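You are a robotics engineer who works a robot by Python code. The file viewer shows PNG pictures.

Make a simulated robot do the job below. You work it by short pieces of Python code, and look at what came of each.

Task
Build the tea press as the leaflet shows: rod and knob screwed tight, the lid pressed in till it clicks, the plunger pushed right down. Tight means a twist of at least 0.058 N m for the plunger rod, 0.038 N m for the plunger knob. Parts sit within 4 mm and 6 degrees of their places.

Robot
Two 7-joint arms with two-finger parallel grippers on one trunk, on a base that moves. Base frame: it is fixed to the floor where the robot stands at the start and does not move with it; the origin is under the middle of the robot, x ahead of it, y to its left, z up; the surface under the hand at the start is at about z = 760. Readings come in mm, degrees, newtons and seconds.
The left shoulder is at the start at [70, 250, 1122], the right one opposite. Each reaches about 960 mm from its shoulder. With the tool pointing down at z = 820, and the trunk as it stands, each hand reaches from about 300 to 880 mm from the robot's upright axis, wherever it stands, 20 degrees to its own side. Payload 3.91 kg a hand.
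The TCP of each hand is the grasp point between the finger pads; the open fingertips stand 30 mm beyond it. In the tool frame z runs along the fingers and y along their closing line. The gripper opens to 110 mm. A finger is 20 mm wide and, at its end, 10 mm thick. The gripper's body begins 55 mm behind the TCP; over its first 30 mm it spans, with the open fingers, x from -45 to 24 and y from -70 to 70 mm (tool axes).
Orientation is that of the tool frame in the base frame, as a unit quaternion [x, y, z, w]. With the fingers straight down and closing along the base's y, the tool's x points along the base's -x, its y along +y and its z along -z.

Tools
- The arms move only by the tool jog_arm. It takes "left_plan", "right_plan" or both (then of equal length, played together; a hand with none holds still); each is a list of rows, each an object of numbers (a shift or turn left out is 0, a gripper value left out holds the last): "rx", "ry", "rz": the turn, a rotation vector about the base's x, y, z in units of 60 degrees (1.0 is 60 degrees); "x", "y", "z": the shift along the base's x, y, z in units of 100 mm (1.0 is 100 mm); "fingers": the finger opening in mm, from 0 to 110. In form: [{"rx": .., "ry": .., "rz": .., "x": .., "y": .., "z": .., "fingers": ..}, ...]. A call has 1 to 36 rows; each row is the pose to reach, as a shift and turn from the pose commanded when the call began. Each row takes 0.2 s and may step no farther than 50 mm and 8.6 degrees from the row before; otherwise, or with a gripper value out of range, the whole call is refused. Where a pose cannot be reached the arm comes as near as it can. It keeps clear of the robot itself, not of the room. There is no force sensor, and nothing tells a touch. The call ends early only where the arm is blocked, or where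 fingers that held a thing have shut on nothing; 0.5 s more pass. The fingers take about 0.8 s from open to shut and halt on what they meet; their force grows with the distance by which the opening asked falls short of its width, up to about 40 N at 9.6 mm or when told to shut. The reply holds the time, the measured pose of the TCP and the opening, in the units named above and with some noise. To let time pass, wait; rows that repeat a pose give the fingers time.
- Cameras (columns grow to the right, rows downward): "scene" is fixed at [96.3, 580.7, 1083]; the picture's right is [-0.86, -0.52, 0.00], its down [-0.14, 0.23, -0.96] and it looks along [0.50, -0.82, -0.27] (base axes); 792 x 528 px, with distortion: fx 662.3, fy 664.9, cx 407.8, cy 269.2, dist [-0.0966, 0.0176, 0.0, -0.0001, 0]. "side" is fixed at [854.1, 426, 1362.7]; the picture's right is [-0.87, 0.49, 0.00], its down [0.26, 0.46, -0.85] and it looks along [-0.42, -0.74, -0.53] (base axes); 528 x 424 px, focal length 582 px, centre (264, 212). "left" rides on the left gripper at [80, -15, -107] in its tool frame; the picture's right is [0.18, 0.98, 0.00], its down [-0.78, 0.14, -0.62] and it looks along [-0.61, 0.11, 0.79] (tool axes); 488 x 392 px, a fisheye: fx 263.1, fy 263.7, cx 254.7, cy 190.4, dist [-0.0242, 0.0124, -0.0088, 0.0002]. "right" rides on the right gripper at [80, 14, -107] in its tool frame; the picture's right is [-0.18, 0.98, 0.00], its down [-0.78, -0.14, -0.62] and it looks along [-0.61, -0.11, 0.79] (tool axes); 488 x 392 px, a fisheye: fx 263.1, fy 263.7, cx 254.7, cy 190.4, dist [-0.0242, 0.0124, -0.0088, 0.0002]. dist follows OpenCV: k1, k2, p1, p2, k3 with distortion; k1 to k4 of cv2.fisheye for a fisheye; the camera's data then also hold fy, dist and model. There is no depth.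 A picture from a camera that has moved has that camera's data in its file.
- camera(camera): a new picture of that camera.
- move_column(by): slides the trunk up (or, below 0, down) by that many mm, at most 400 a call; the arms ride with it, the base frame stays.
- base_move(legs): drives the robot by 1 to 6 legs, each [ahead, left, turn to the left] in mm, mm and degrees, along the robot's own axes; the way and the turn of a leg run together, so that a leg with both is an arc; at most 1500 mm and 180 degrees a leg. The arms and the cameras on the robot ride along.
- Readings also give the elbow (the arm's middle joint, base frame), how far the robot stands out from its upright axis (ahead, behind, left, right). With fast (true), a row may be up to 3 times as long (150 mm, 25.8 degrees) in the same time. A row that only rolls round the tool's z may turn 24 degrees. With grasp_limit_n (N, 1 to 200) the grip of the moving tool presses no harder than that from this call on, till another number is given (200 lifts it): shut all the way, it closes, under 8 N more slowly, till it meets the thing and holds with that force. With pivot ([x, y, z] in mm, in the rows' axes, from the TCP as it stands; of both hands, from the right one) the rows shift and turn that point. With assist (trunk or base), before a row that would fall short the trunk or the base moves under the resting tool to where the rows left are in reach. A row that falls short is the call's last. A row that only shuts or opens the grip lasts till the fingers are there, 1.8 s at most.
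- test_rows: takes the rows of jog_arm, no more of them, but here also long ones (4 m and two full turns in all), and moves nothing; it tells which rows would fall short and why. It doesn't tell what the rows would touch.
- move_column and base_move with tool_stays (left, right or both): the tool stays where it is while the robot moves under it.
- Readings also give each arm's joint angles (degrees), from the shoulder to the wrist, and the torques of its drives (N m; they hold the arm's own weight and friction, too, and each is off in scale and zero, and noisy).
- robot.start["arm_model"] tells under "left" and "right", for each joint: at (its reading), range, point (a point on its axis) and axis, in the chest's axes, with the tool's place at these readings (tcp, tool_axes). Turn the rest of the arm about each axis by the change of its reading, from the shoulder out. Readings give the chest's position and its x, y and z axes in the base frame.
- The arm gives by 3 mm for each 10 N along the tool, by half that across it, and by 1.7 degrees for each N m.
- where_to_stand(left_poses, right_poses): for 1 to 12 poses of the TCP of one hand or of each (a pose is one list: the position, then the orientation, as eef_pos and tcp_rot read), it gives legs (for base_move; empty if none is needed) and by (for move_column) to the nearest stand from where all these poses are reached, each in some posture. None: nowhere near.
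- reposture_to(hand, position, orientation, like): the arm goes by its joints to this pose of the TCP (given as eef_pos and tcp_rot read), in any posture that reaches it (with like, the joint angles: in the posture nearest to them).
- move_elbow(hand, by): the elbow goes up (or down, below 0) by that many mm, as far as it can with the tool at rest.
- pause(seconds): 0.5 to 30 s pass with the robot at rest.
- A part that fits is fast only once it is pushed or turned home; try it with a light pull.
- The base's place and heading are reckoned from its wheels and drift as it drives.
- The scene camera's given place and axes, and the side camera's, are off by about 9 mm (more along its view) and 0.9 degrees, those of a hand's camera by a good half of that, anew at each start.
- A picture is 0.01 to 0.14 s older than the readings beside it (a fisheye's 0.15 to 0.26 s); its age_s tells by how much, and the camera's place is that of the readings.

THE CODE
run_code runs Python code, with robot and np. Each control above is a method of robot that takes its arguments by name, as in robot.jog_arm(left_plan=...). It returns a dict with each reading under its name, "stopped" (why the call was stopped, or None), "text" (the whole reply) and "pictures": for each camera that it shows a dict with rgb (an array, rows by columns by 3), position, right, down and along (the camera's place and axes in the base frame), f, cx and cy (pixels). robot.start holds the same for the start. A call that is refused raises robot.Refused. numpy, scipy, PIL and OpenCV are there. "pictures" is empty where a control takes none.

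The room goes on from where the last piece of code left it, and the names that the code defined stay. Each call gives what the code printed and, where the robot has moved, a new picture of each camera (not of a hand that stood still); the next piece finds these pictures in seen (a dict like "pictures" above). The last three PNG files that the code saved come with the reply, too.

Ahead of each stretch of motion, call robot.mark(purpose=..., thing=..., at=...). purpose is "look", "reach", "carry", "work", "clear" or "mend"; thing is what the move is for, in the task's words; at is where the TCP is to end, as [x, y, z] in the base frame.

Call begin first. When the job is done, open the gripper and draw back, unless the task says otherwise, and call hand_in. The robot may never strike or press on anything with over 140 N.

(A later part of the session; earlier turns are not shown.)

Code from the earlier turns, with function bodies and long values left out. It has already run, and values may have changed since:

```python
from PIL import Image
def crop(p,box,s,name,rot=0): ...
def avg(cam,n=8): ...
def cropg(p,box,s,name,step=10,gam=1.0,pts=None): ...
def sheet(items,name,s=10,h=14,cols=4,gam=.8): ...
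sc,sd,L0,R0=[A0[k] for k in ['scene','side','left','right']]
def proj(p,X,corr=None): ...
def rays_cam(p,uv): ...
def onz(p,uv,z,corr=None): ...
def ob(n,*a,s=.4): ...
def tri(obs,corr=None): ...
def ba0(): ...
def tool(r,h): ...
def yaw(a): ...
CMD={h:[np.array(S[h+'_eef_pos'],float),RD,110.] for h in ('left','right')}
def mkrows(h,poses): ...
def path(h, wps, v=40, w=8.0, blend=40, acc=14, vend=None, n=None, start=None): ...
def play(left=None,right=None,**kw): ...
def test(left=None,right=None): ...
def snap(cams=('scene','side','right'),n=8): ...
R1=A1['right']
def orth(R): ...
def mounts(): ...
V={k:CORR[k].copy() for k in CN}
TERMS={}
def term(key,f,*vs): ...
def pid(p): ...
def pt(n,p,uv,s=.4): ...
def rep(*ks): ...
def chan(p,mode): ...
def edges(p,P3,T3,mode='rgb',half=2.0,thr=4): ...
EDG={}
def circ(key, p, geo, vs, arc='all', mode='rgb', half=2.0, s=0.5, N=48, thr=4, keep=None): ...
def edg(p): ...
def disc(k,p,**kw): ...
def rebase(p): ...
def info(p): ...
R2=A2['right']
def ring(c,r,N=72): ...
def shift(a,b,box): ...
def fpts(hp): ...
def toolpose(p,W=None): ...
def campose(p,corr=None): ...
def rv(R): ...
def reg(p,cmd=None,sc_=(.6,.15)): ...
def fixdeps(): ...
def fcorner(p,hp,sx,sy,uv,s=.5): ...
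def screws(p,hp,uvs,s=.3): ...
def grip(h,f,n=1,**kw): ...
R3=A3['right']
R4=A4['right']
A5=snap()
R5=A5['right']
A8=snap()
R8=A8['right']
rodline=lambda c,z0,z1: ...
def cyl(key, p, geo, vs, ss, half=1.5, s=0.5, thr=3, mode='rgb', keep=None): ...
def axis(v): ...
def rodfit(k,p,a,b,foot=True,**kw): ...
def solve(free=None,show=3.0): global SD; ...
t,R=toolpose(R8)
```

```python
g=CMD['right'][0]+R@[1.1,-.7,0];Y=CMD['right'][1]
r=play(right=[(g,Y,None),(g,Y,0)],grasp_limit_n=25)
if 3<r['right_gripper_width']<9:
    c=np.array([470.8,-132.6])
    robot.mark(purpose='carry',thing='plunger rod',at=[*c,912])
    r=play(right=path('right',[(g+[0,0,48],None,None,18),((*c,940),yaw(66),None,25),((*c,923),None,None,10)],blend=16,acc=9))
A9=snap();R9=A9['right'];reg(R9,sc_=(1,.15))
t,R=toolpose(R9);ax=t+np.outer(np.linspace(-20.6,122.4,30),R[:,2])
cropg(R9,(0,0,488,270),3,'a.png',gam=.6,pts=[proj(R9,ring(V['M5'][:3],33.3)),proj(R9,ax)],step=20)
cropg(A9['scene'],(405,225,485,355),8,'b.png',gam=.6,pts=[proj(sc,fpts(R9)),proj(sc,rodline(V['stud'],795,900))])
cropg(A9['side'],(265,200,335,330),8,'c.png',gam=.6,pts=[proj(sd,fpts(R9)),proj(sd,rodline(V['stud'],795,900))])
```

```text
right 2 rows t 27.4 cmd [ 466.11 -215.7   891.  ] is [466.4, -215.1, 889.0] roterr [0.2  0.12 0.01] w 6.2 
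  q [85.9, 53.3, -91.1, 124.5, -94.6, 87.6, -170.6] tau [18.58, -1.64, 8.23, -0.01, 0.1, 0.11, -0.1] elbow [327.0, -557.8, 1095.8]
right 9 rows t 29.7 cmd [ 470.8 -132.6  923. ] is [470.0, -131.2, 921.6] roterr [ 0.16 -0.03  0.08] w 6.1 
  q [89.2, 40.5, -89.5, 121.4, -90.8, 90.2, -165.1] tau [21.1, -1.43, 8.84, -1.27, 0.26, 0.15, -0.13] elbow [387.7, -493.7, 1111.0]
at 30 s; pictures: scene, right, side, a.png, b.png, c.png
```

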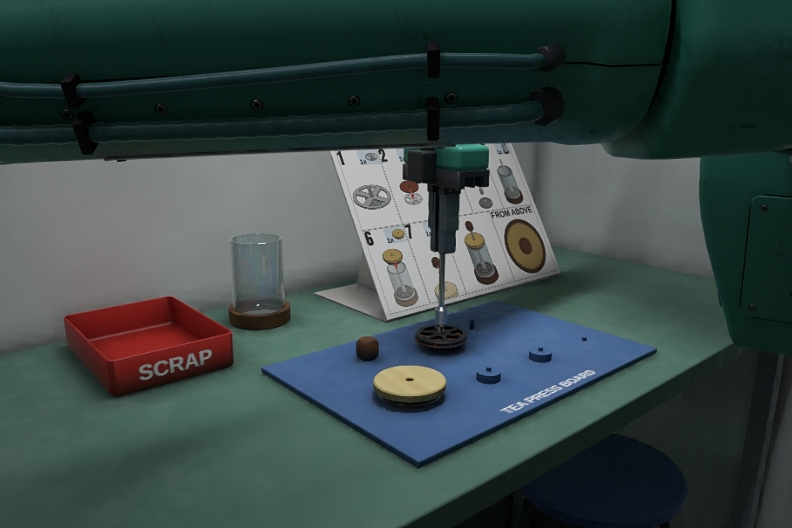

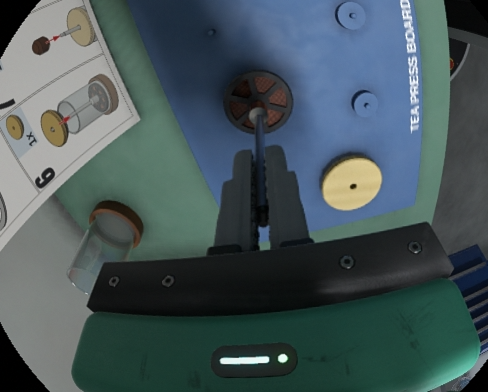

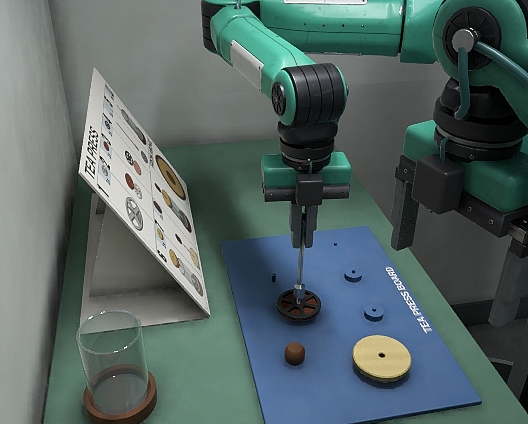

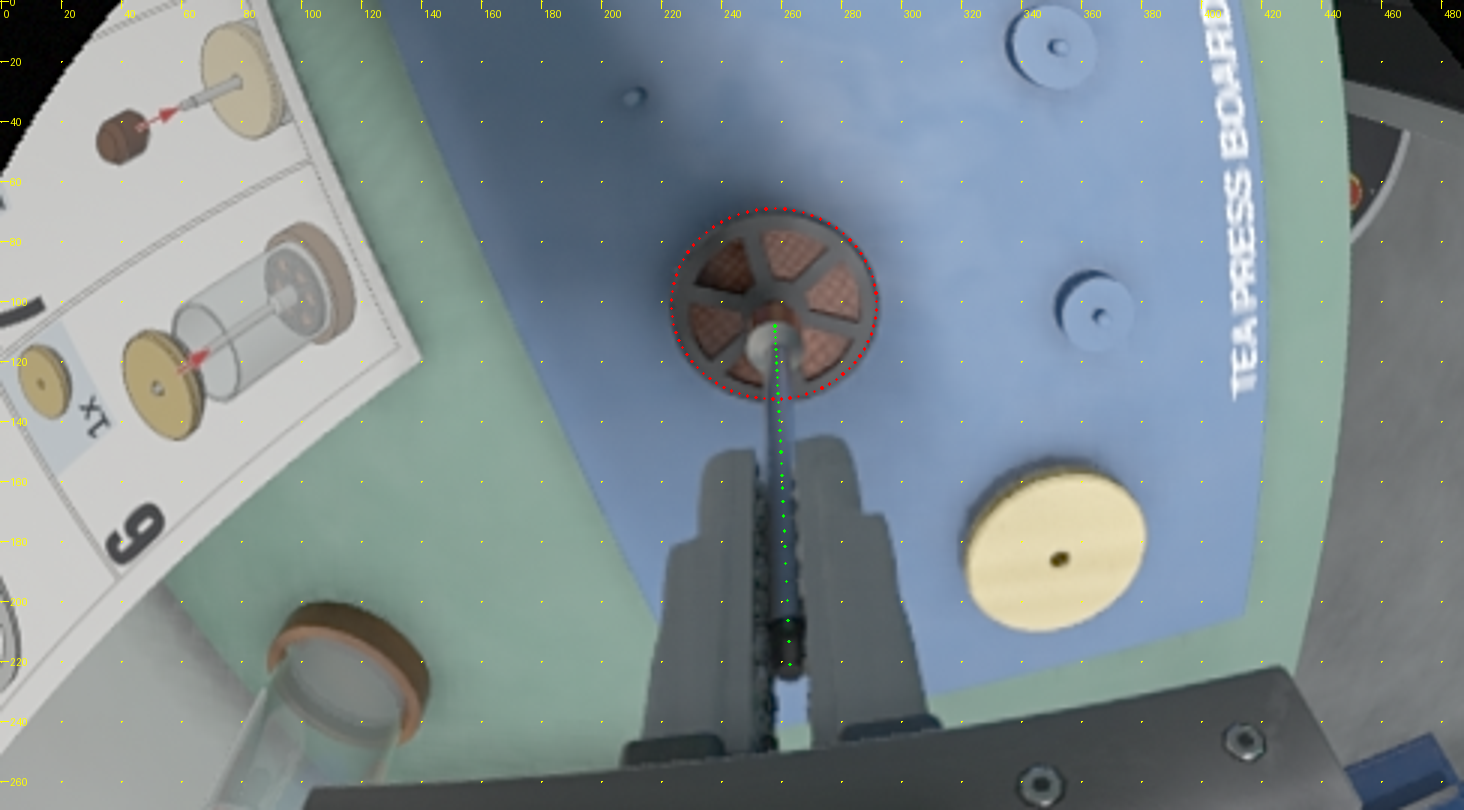

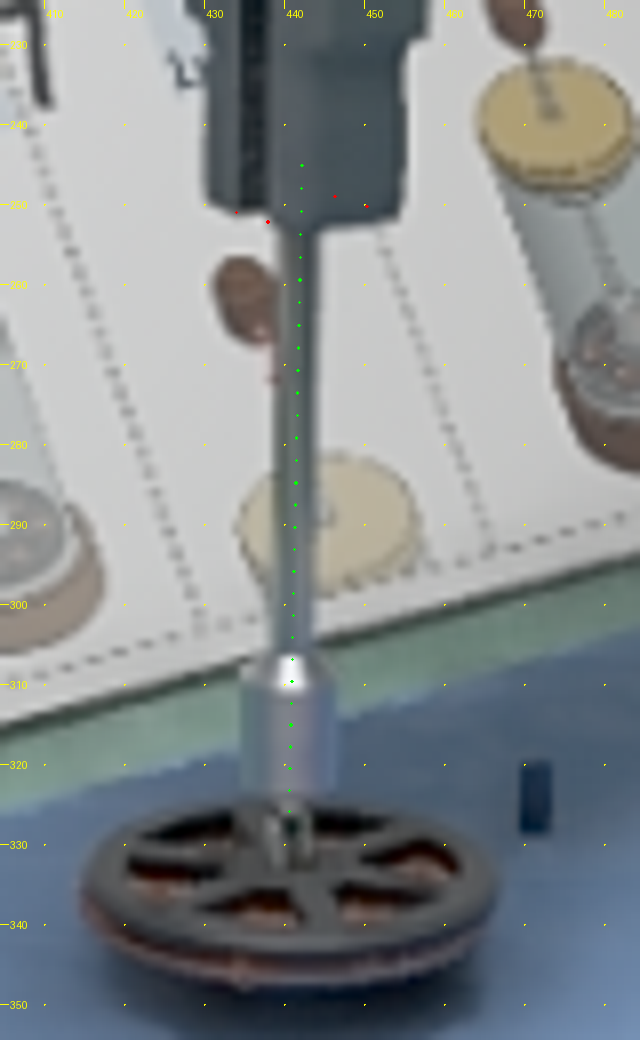

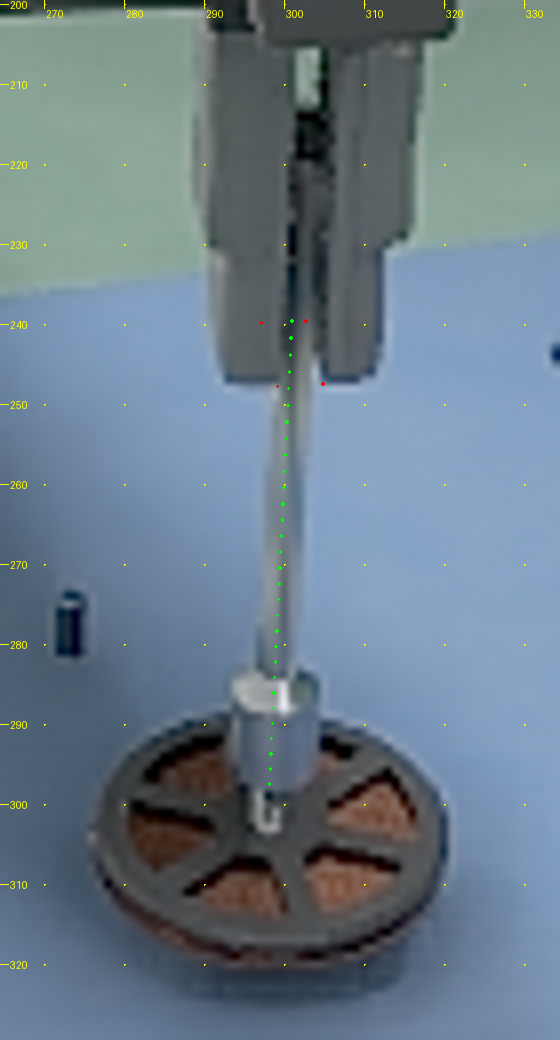

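```python
pt('lid',R9,(352.8,185.8),.3);pt('lfL',R9,(140.2,118.5),.6);pt('B',R9,(414.3,204),.6);pt('spirpin',R9,(353.5,15.4),.6);pt('meshpin',R9,(367.3,106),.6)
V['Rod9']=np.array([470,-132,799,0,0.]);term('Rod9',lambda V:np.r_[(V['Rod9'][2]-799)/.1,V['Rod9'][3:]/1],'Rod9')
V['S8']=np.array([470,-132,785,33.2,3]); term('S8r',lambda V:(V['S8'][3:]-V['Spir'][3:])/.05,'S8','Spir')
solve([R9['key']])
for hf in (1.6,1.1):
    rodfit('Rod9',A9['scene'],24,88,half=hf);rodfit('Rod9',A9['side'],24,84,half=hf);rodfit('Rod9',R9,45,85,foot=False,half=hf)
    for p in (A8['scene'],A8['side'],R9): circ('S8',p,lambda V:(V['S8'][:3],V['S8'][3]),['S8'],'far',half=hf)
    solve()
rep('Rod9','stud','S8','M5',R9['key'])
t,R=toolpose(R9)
for s_ in (0,95,143): print('in tool',(V['Rod9'][:3]+axis(V['Rod9'])*s_-t)@R)
sheet([(sd,(298,301),[proj(sd,V['stud'])]),(A5['side'],(298,301),[proj(sd,V['stud'])]),(A8['side'],(298,301),[proj(sd,V['stud'])]),(A9['side'],(298,295),[proj(sd,V['stud']),proj(sd,ring(V['Rod9'][:3],7.7,24))]),(sc,(440,329),[proj(sc,V['stud'])]),(A5['scene'],(440,329),[proj(sc,V['stud'])]),(A8['scene'],(440,329),[proj(sc,V['stud'])]),(A9['scene'],(440,322),[proj(sc,V['stud']),proj(sc,ring(V['Rod9'][:3],7.7,24))])],'a.png',s=13,gam=.7)
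```

```text
cost 2.5 n 22 its 2
cost 215.2 n 1578 its 4
cost 206.1 n 1578 its 2
Rod9 [ 469.96 -131.22  799.      0.07   -0.01] +- [0.32 0.43 0.1  0.2  0.34]
stud [ 470.07 -131.71  794.97] +- [0.29 0.32 1.13]
S8 [ 469.45 -131.38  785.22   33.37    2.84] +- [0.29 0.32 1.04 0.1  0.19]
M5 [ 469.87 -131.26  781.38   33.36    0.72] +- [0.27 0.3  1.03 0.08 0.14]
Tright21 [-0.73  0.85 -1.07  0.03  0.1  -0.04] +- [0.31 0.37 0.44 0.09 0.09 0.09]
in tool [ -0.47   0.09 122.93]
in tool [-0.48  0.16 27.93]
in tool [ -0.48   0.2  -20.07]
at 30 s; pictures: a.png
```

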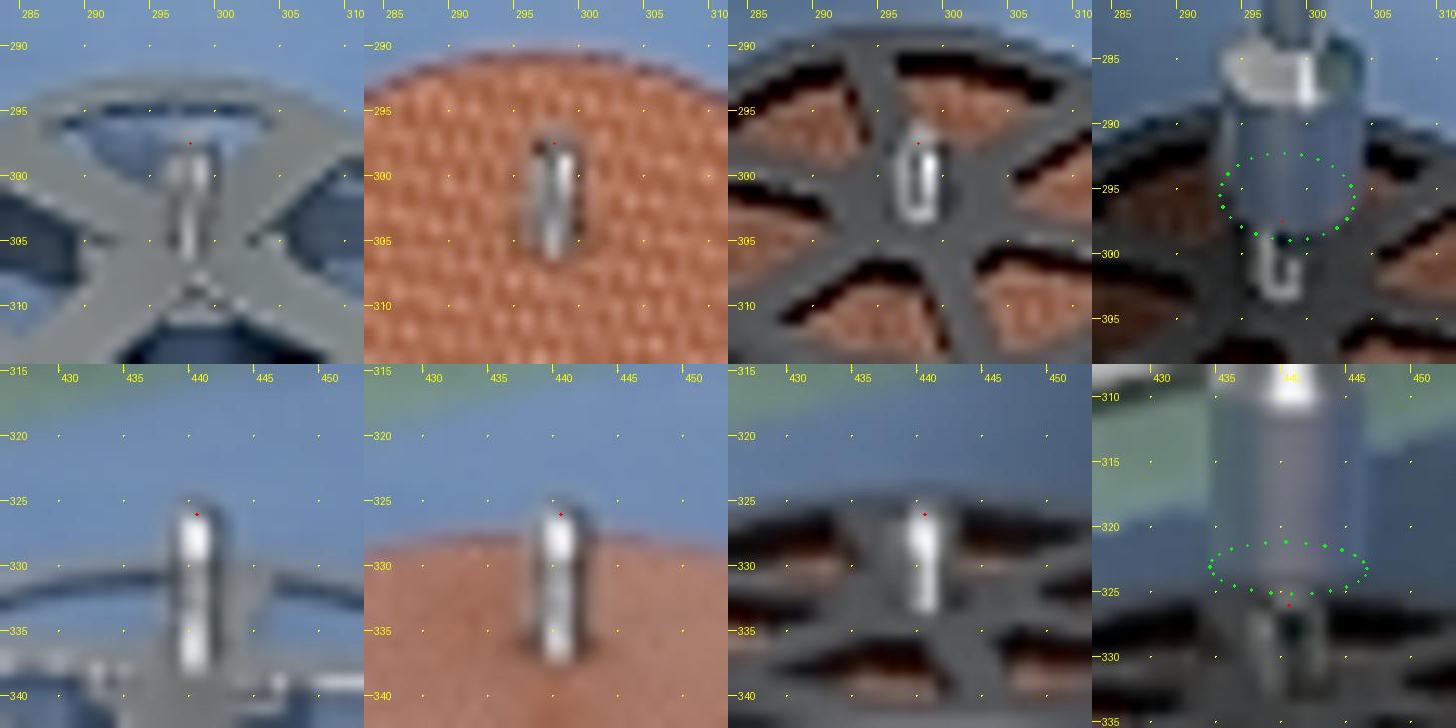

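```python
r=play(right=path('right',[((470.9,-133.0,913.5),None,None,4)],acc=5))
A10=snap();R10=A10['right'];reg(R10,sc_=(1.5,.15))
print(shift(A9['scene'],A10['scene'],(405,150,490,190)))
def strip(ps,box,s,name,gam=.65,pts=None):
    ims=[]
    for p in ps: cropg(p,box,s,'_t.bmp',gam=gam,pts=pts,step=5 if s>9 else 10); ims.append(Image.open('_t.bmp').copy())
    o=Image.new('RGB',(sum(i.width for i in ims),ims[0].height))
    for i,im in enumerate(ims): o.paste(im,(i*im.width,0))
    o.save(name)
strip([A9['scene'],A10['scene']],(410,240,472,352),9,'a.png')
strip([R9,R10],(215,60,305,240),6,'b.png')
```

```text
right 4 rows t 30.7 cmd [ 470.9 -133.   913.5] is [471.7, -131.5, 912.9] roterr [ 0.16 -0.03  0.08] w 6.1 
  q [88.3, 40.4, -90.1, 121.2, -92.0, 89.6, -165.2] tau [20.45, -1.15, 9.27, -0.81, 0.01, -0.04, -0.09] elbow [386.3, -495.4, 1108.4]
[-1.77  8.49]
at 31 s; pictures: scene, right, side, a.png, b.png
```

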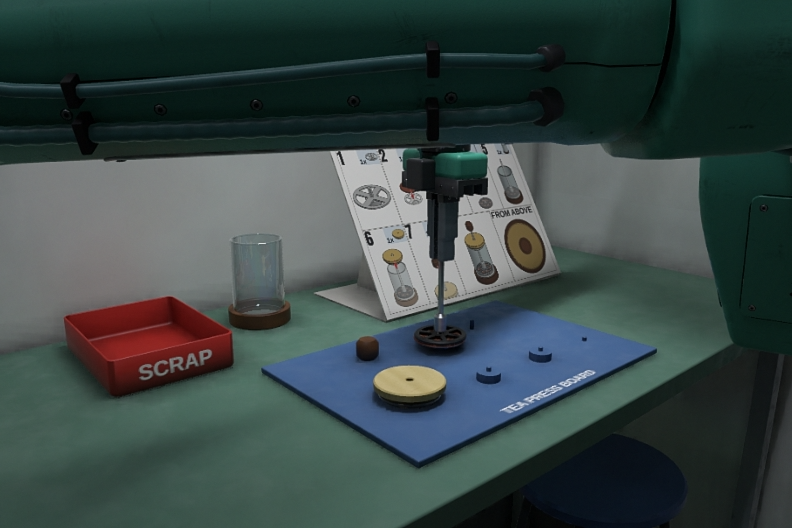

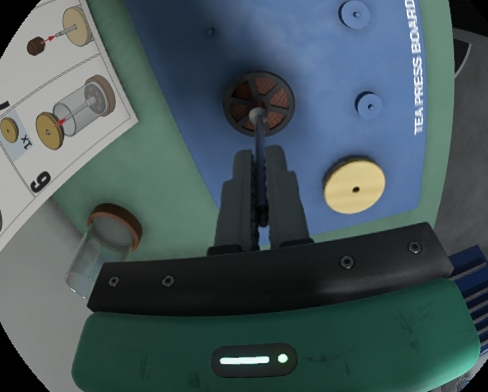

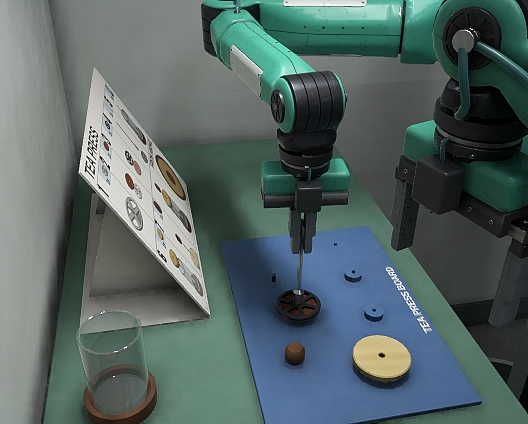

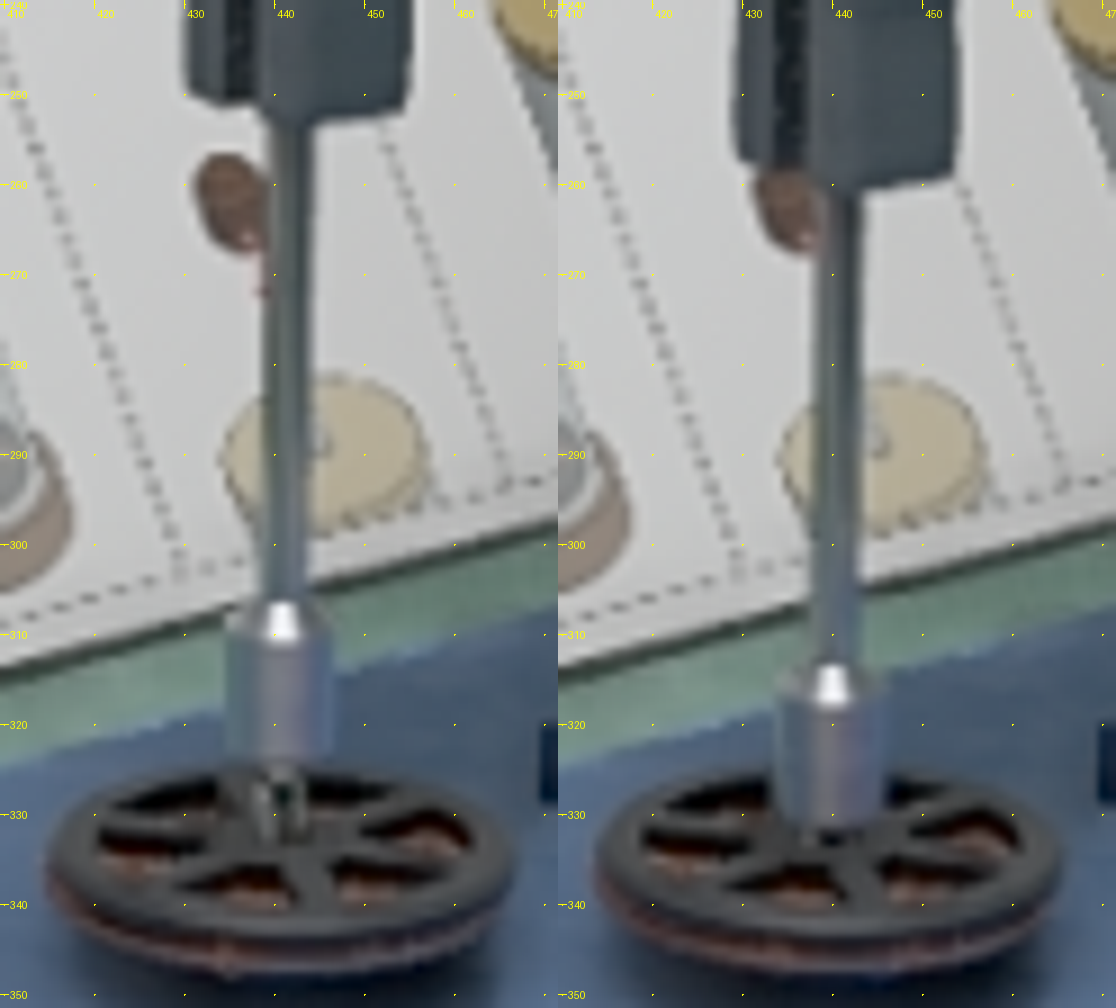

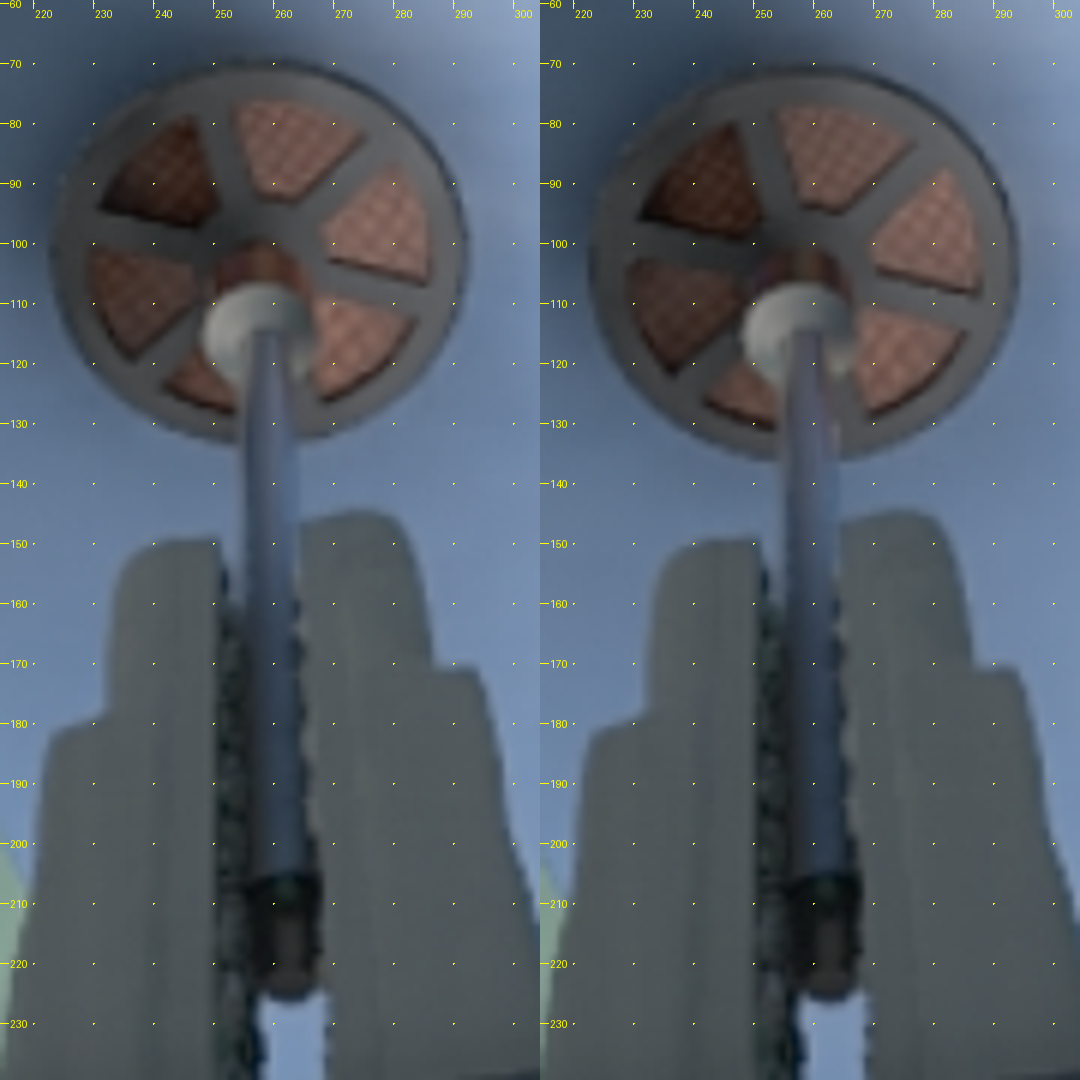

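```python
c=np.array([470.4,-133.2,910.0])
robot.mark(purpose='work',thing='plunger rod',at=c.tolist())
def turn(c,a0,a1,step=18):
    n=int(np.ceil(abs(a1-a0)/step)); return [(np.array(c,float),yaw(a),None) for a in np.linspace(a0,a1,n+1)[1:]]
try:
    r=play(right=[(c+[0,0,1.5],yaw(66),None),(c,yaw(66),None)]+turn(c,66,-34,17))
except robot.Refused as e: print(e)
A11=snap();R11=A11['right'];reg(R11,sc_=(1.5,.15))
strip([A10['scene'],A11['scene']],(410,240,472,352),9,'a.png')
strip([A10['side'],A11['side']],(268,235,330,330),9,'b.png')
strip([R10,R11],(215,60,305,240),6,'c.png')
```

```text
right 8 rows t 32.7 cmd [ 470.4 -133.2  910. ] is [470.8, -132.5, 913.4] roterr [ 0.08 -0.14 -0.08] w 6.1 
  q [86.8, 40.5, -88.7, 121.3, -92.8, 90.5, -65.2] tau [18.79, -0.63, 6.77, -0.09, 0.21, 0.36, -0.08] elbow [386.2, -494.0, 1098.9]
at 33 s; pictures: scene, right, side, a.png, b.png, c.png
```

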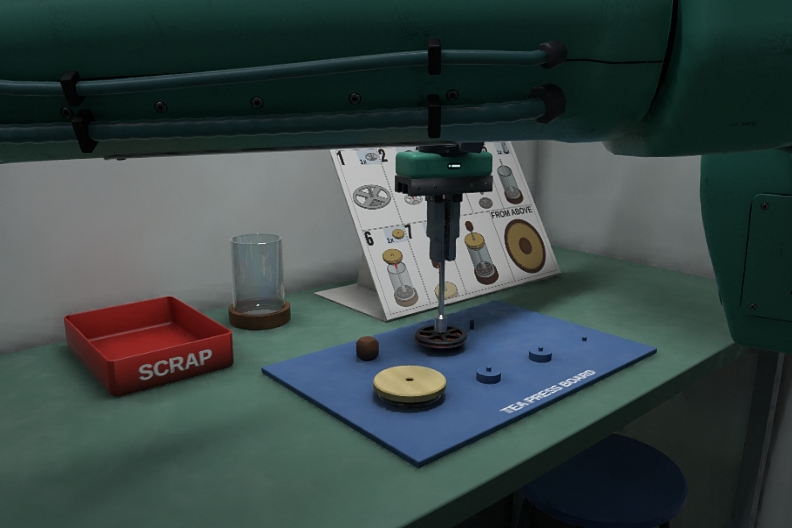

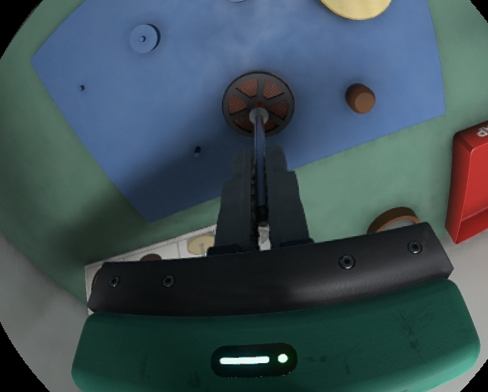

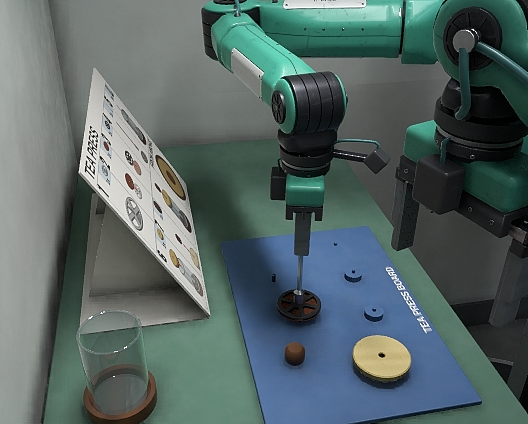

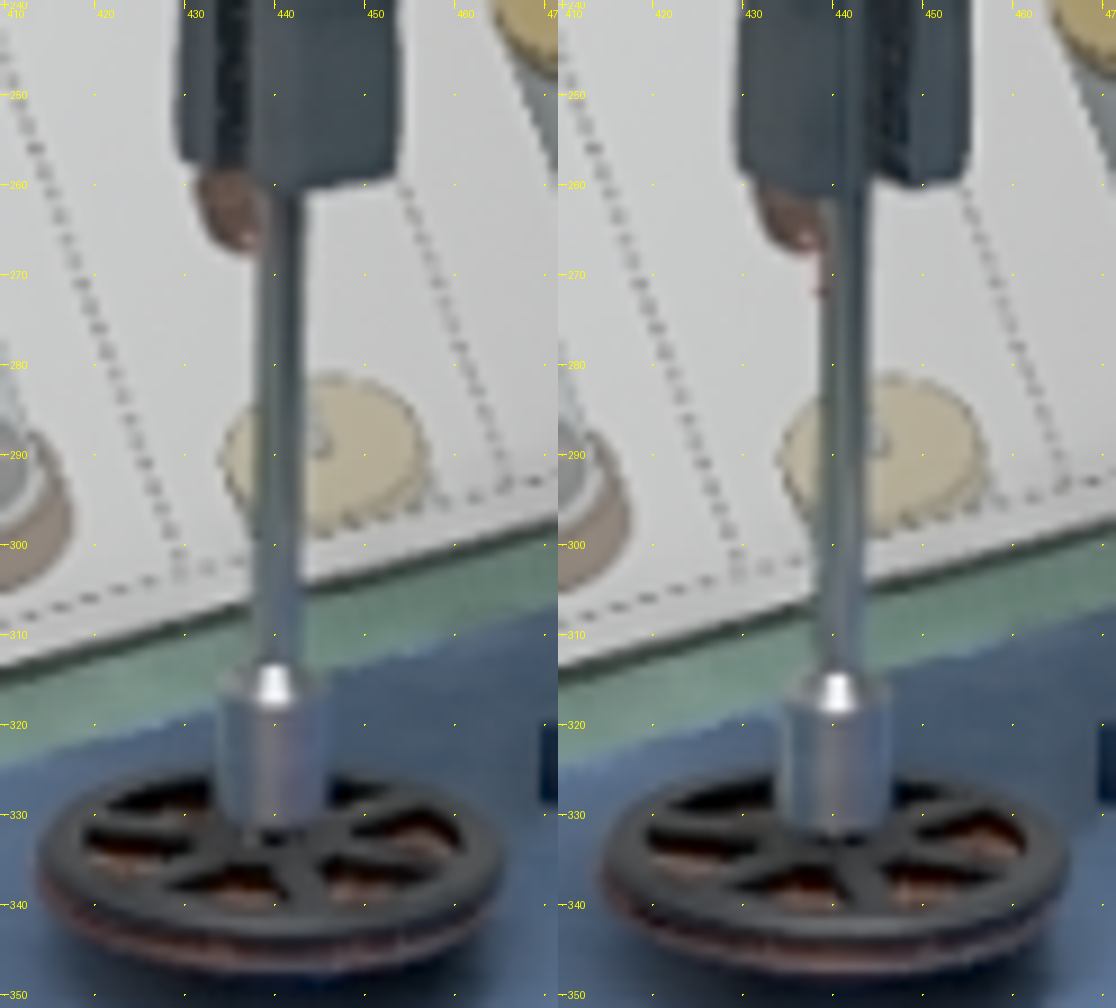

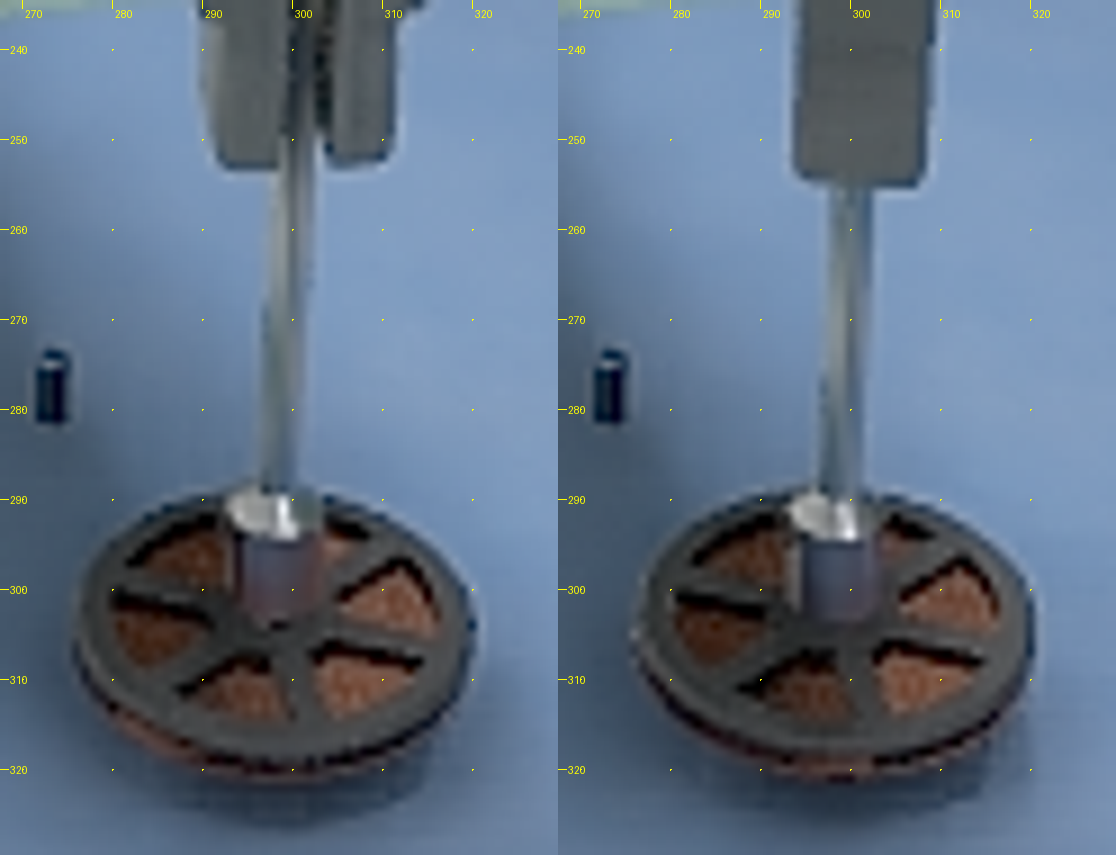

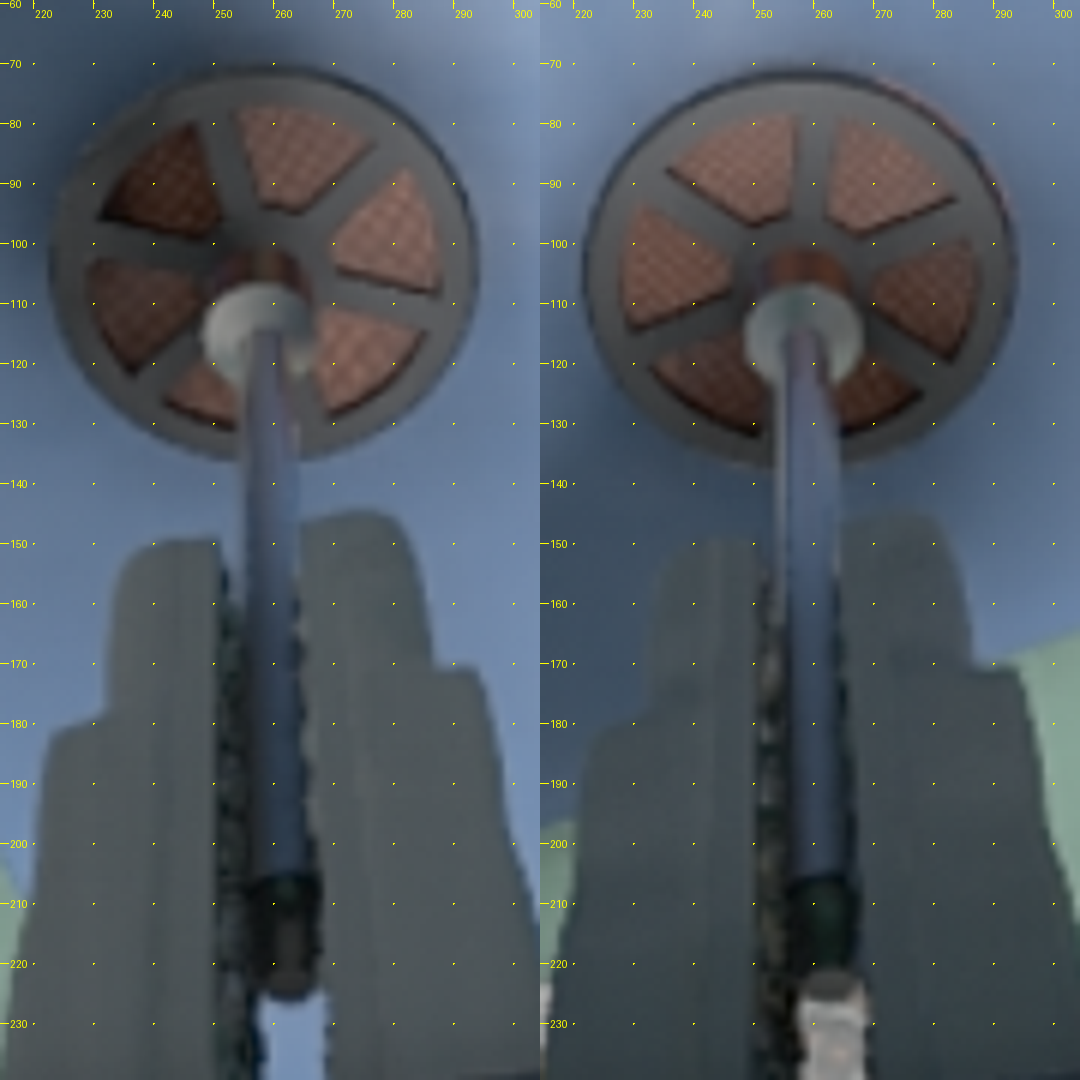

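```python
r=play(right=turn(c,-34,-268,20))
A12=snap();R12=A12['right'];reg(R12,sc_=(1.5,.15))
def glint(p,box=(436,300,445,326)):
    a=p['f32'][box[1]:box[3],box[0]:box[2]].mean(2); w=np.clip(a-.7*a.max(),0,None); yy,xx=np.mgrid[box[1]:box[3],box[0]:box[2]]
    return np.array([(w*xx).sum(),(w*yy).sum()])/w.sum()
print([glint(a['scene']) for a in (A9,A10,A11,A12)])
strip([A11['scene'],A12['scene']],(410,240,472,352),9,'a.png')
strip([A11['side'],A12['side']],(268,235,330,330),9,'b.png')
strip([R11,R12],(215,60,305,240),6,'c.png')
```

```text
right 12 rows t 35.4 cmd [ 470.4 -133.2  910. ] is [469.0, -133.1, 912.5] roterr [-0.07 -0.41  0.11] w 6.1 
  q [83.2, 40.4, -84.7, 121.5, -94.4, 93.3, 168.7] tau [18.72, -1.54, 6.31, -0.44, 0.31, -0.02, -0.04] elbow [383.7, -492.3, 1082.9]
[array([440.82, 308.83]), array([440.03, 315.83]), array([440.53, 316.48]), array([439.47, 311.36])]
at 35 s; pictures: scene, right, side, a.png, b.png, c.png
```

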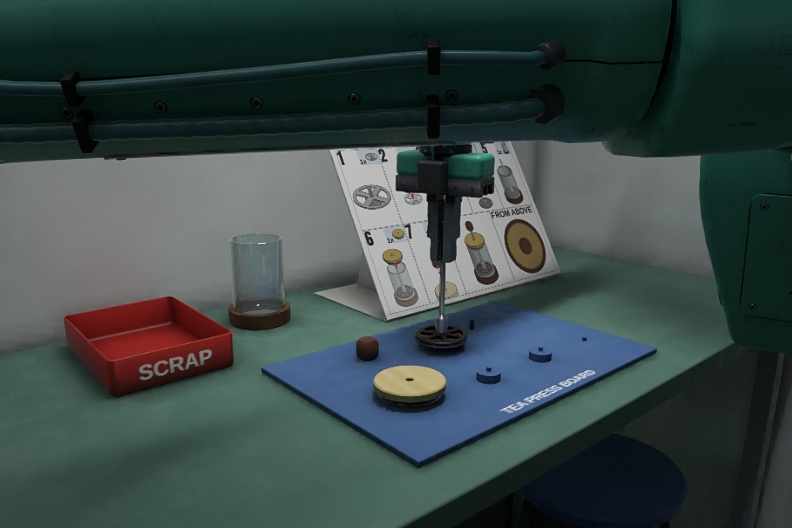

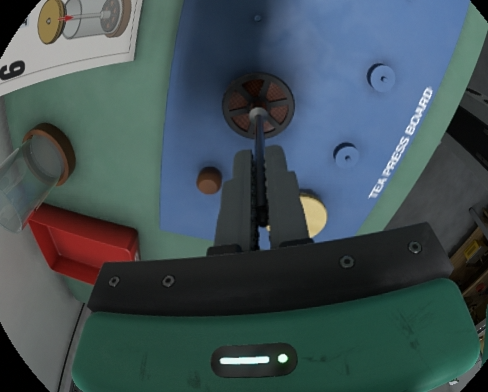

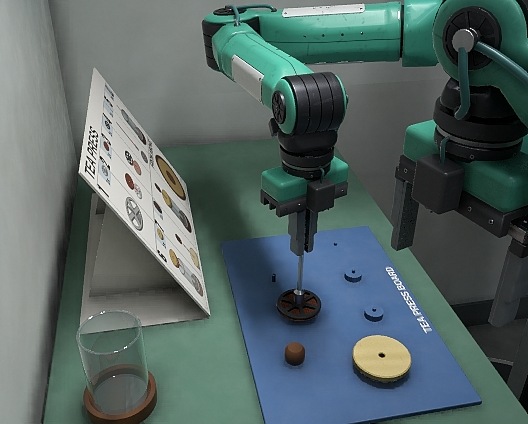

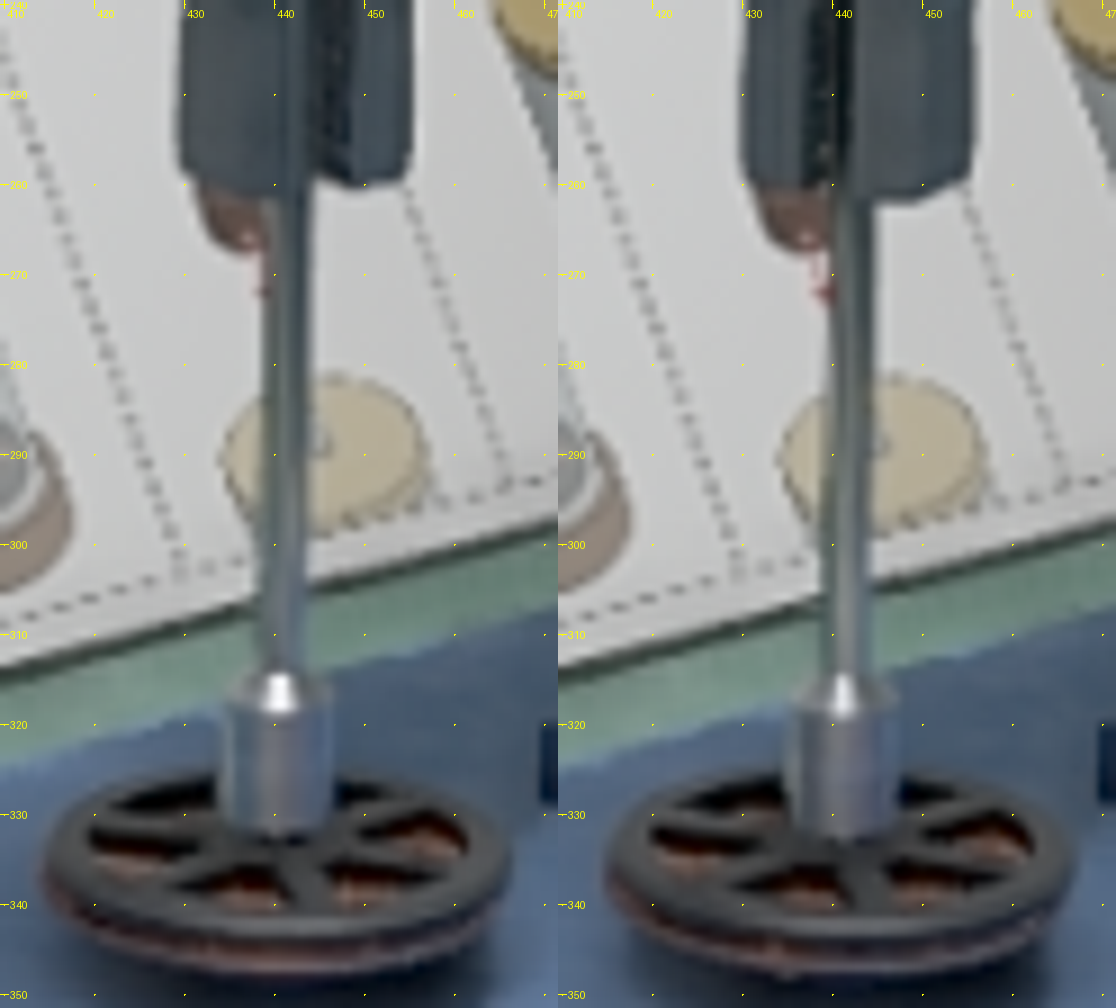

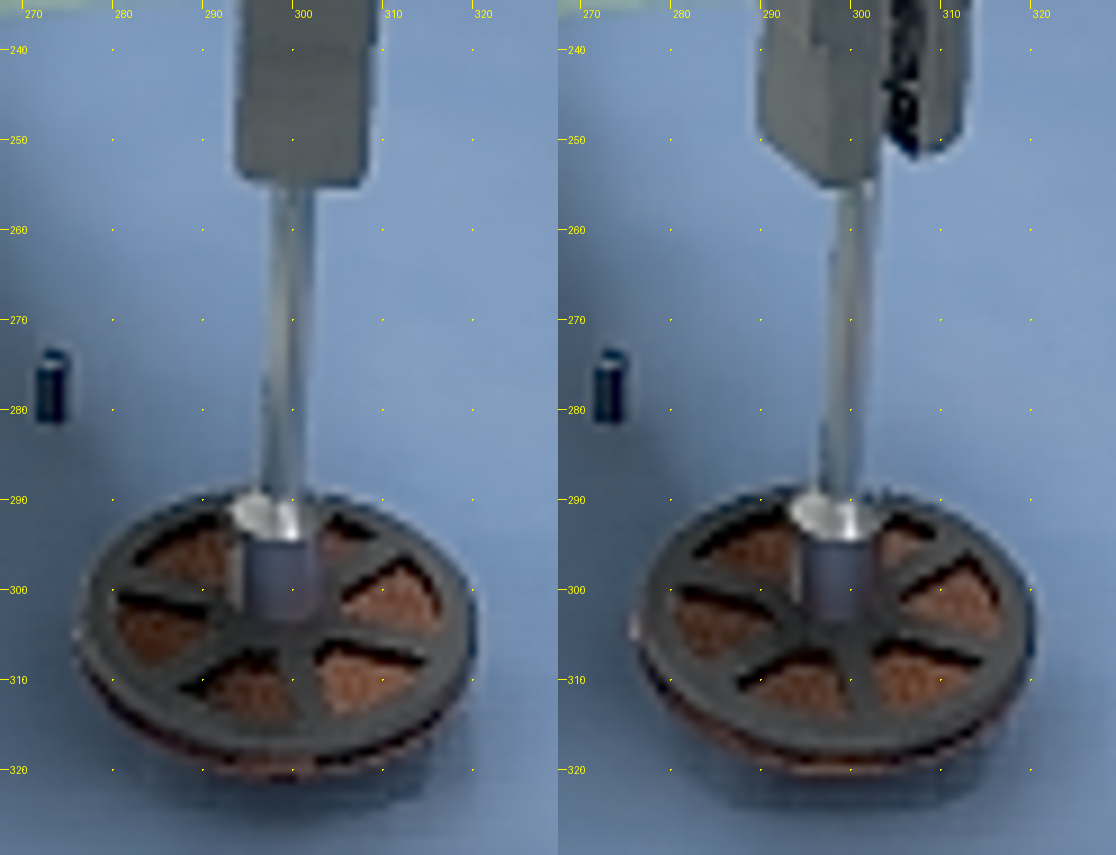

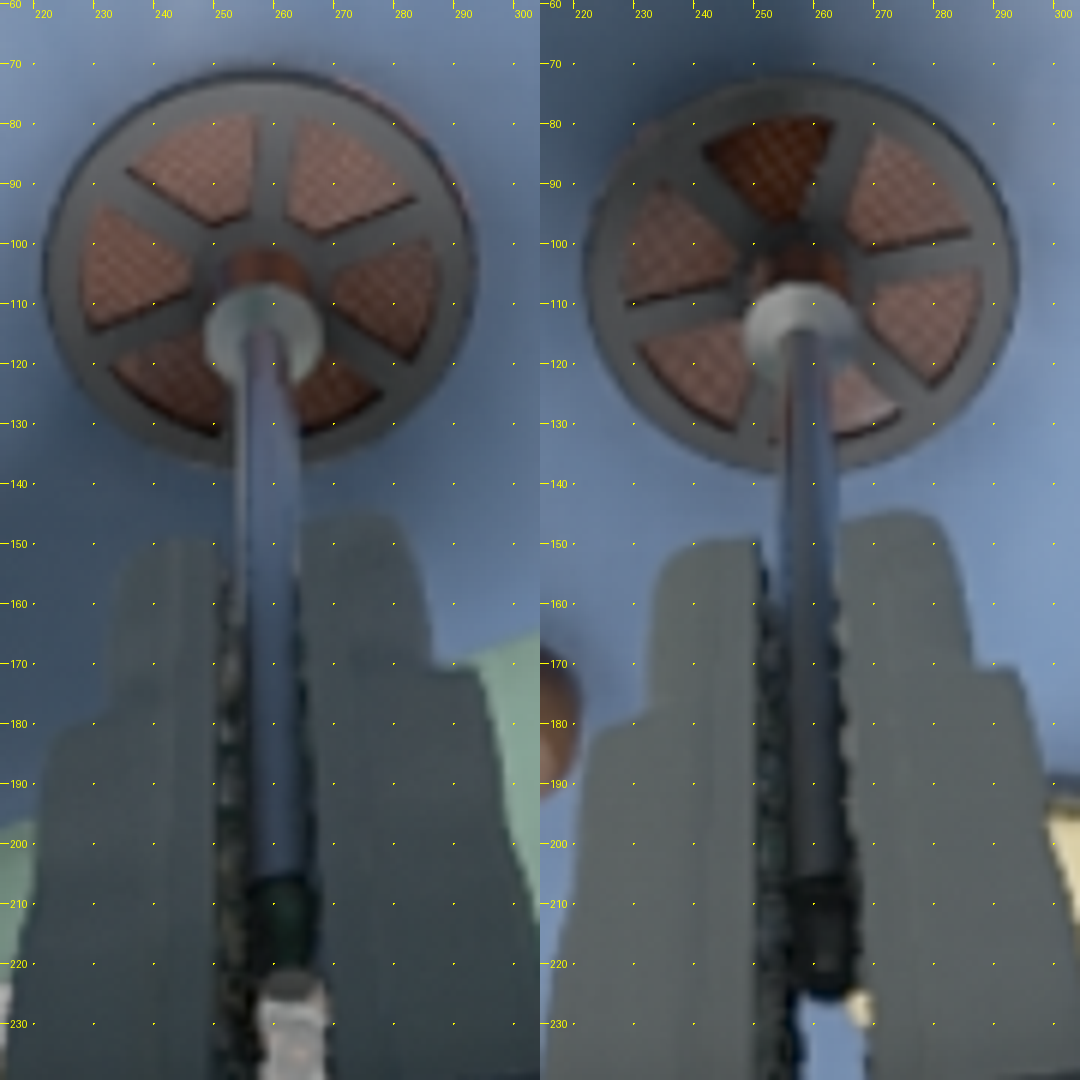

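```python
GB=(437,311,445,326)
print([glint(a['scene'],GB) for a in (A10,A11,A12)])
c=np.array([470.7,-133.0,910.0])
r=play(right=[(c,yaw(-268),18)]+turn(c,-268,66,23.9)+[(c,yaw(66),0)])
A13=snap();print(glint(A13['scene'],GB))
c2=c-[0,0,1.5]
r=play(right=[(c2,yaw(58),None)]+turn(c2,58,-268,20.5))
A14=snap();print(glint(A14['scene'],GB))
strip([A12['scene'],A13['scene'],A14['scene']],(410,290,472,352),8,'a.png')
strip([A12['side'],A13['side'],A14['side']],(268,270,330,330),8,'b.png')
strip([R12,A13['right'],A14['right']],(215,60,305,240),5,'c.png')
```

```text
[array([440.01, 315.91]), array([440.56, 316.57]), array([441.11, 316.83])]
right 16 rows t 40.4 cmd [ 470.7 -133.   910. ] is [471.8, -132.7, 909.7] roterr [ 0.13  0.22 -0.08] w 6.2 
  q [88.8, 40.5, -90.8, 121.1, -91.5, 89.0, -165.3] tau [20.63, -1.01, 8.86, -1.02, 0.26, 0.13, -0.08] elbow [389.6, -493.7, 1110.9]
[441.34 316.72]
right 17 rows t 44.2 cmd [ 470.7 -133.   908.5] is [469.5, -132.7, 906.5] roterr [-0.08 -0.24 -0.06] w 6.2 
  q [82.1, 40.3, -84.0, 121.5, -95.2, 93.9, 168.8] tau [18.82, -0.67, 7.26, -0.2, 0.45, 0.16, -0.02] elbow [383.7, -494.5, 1076.2]
[441.43 317.67]
at 44 s; pictures: scene, right, side, a.png, b.png, c.png
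```

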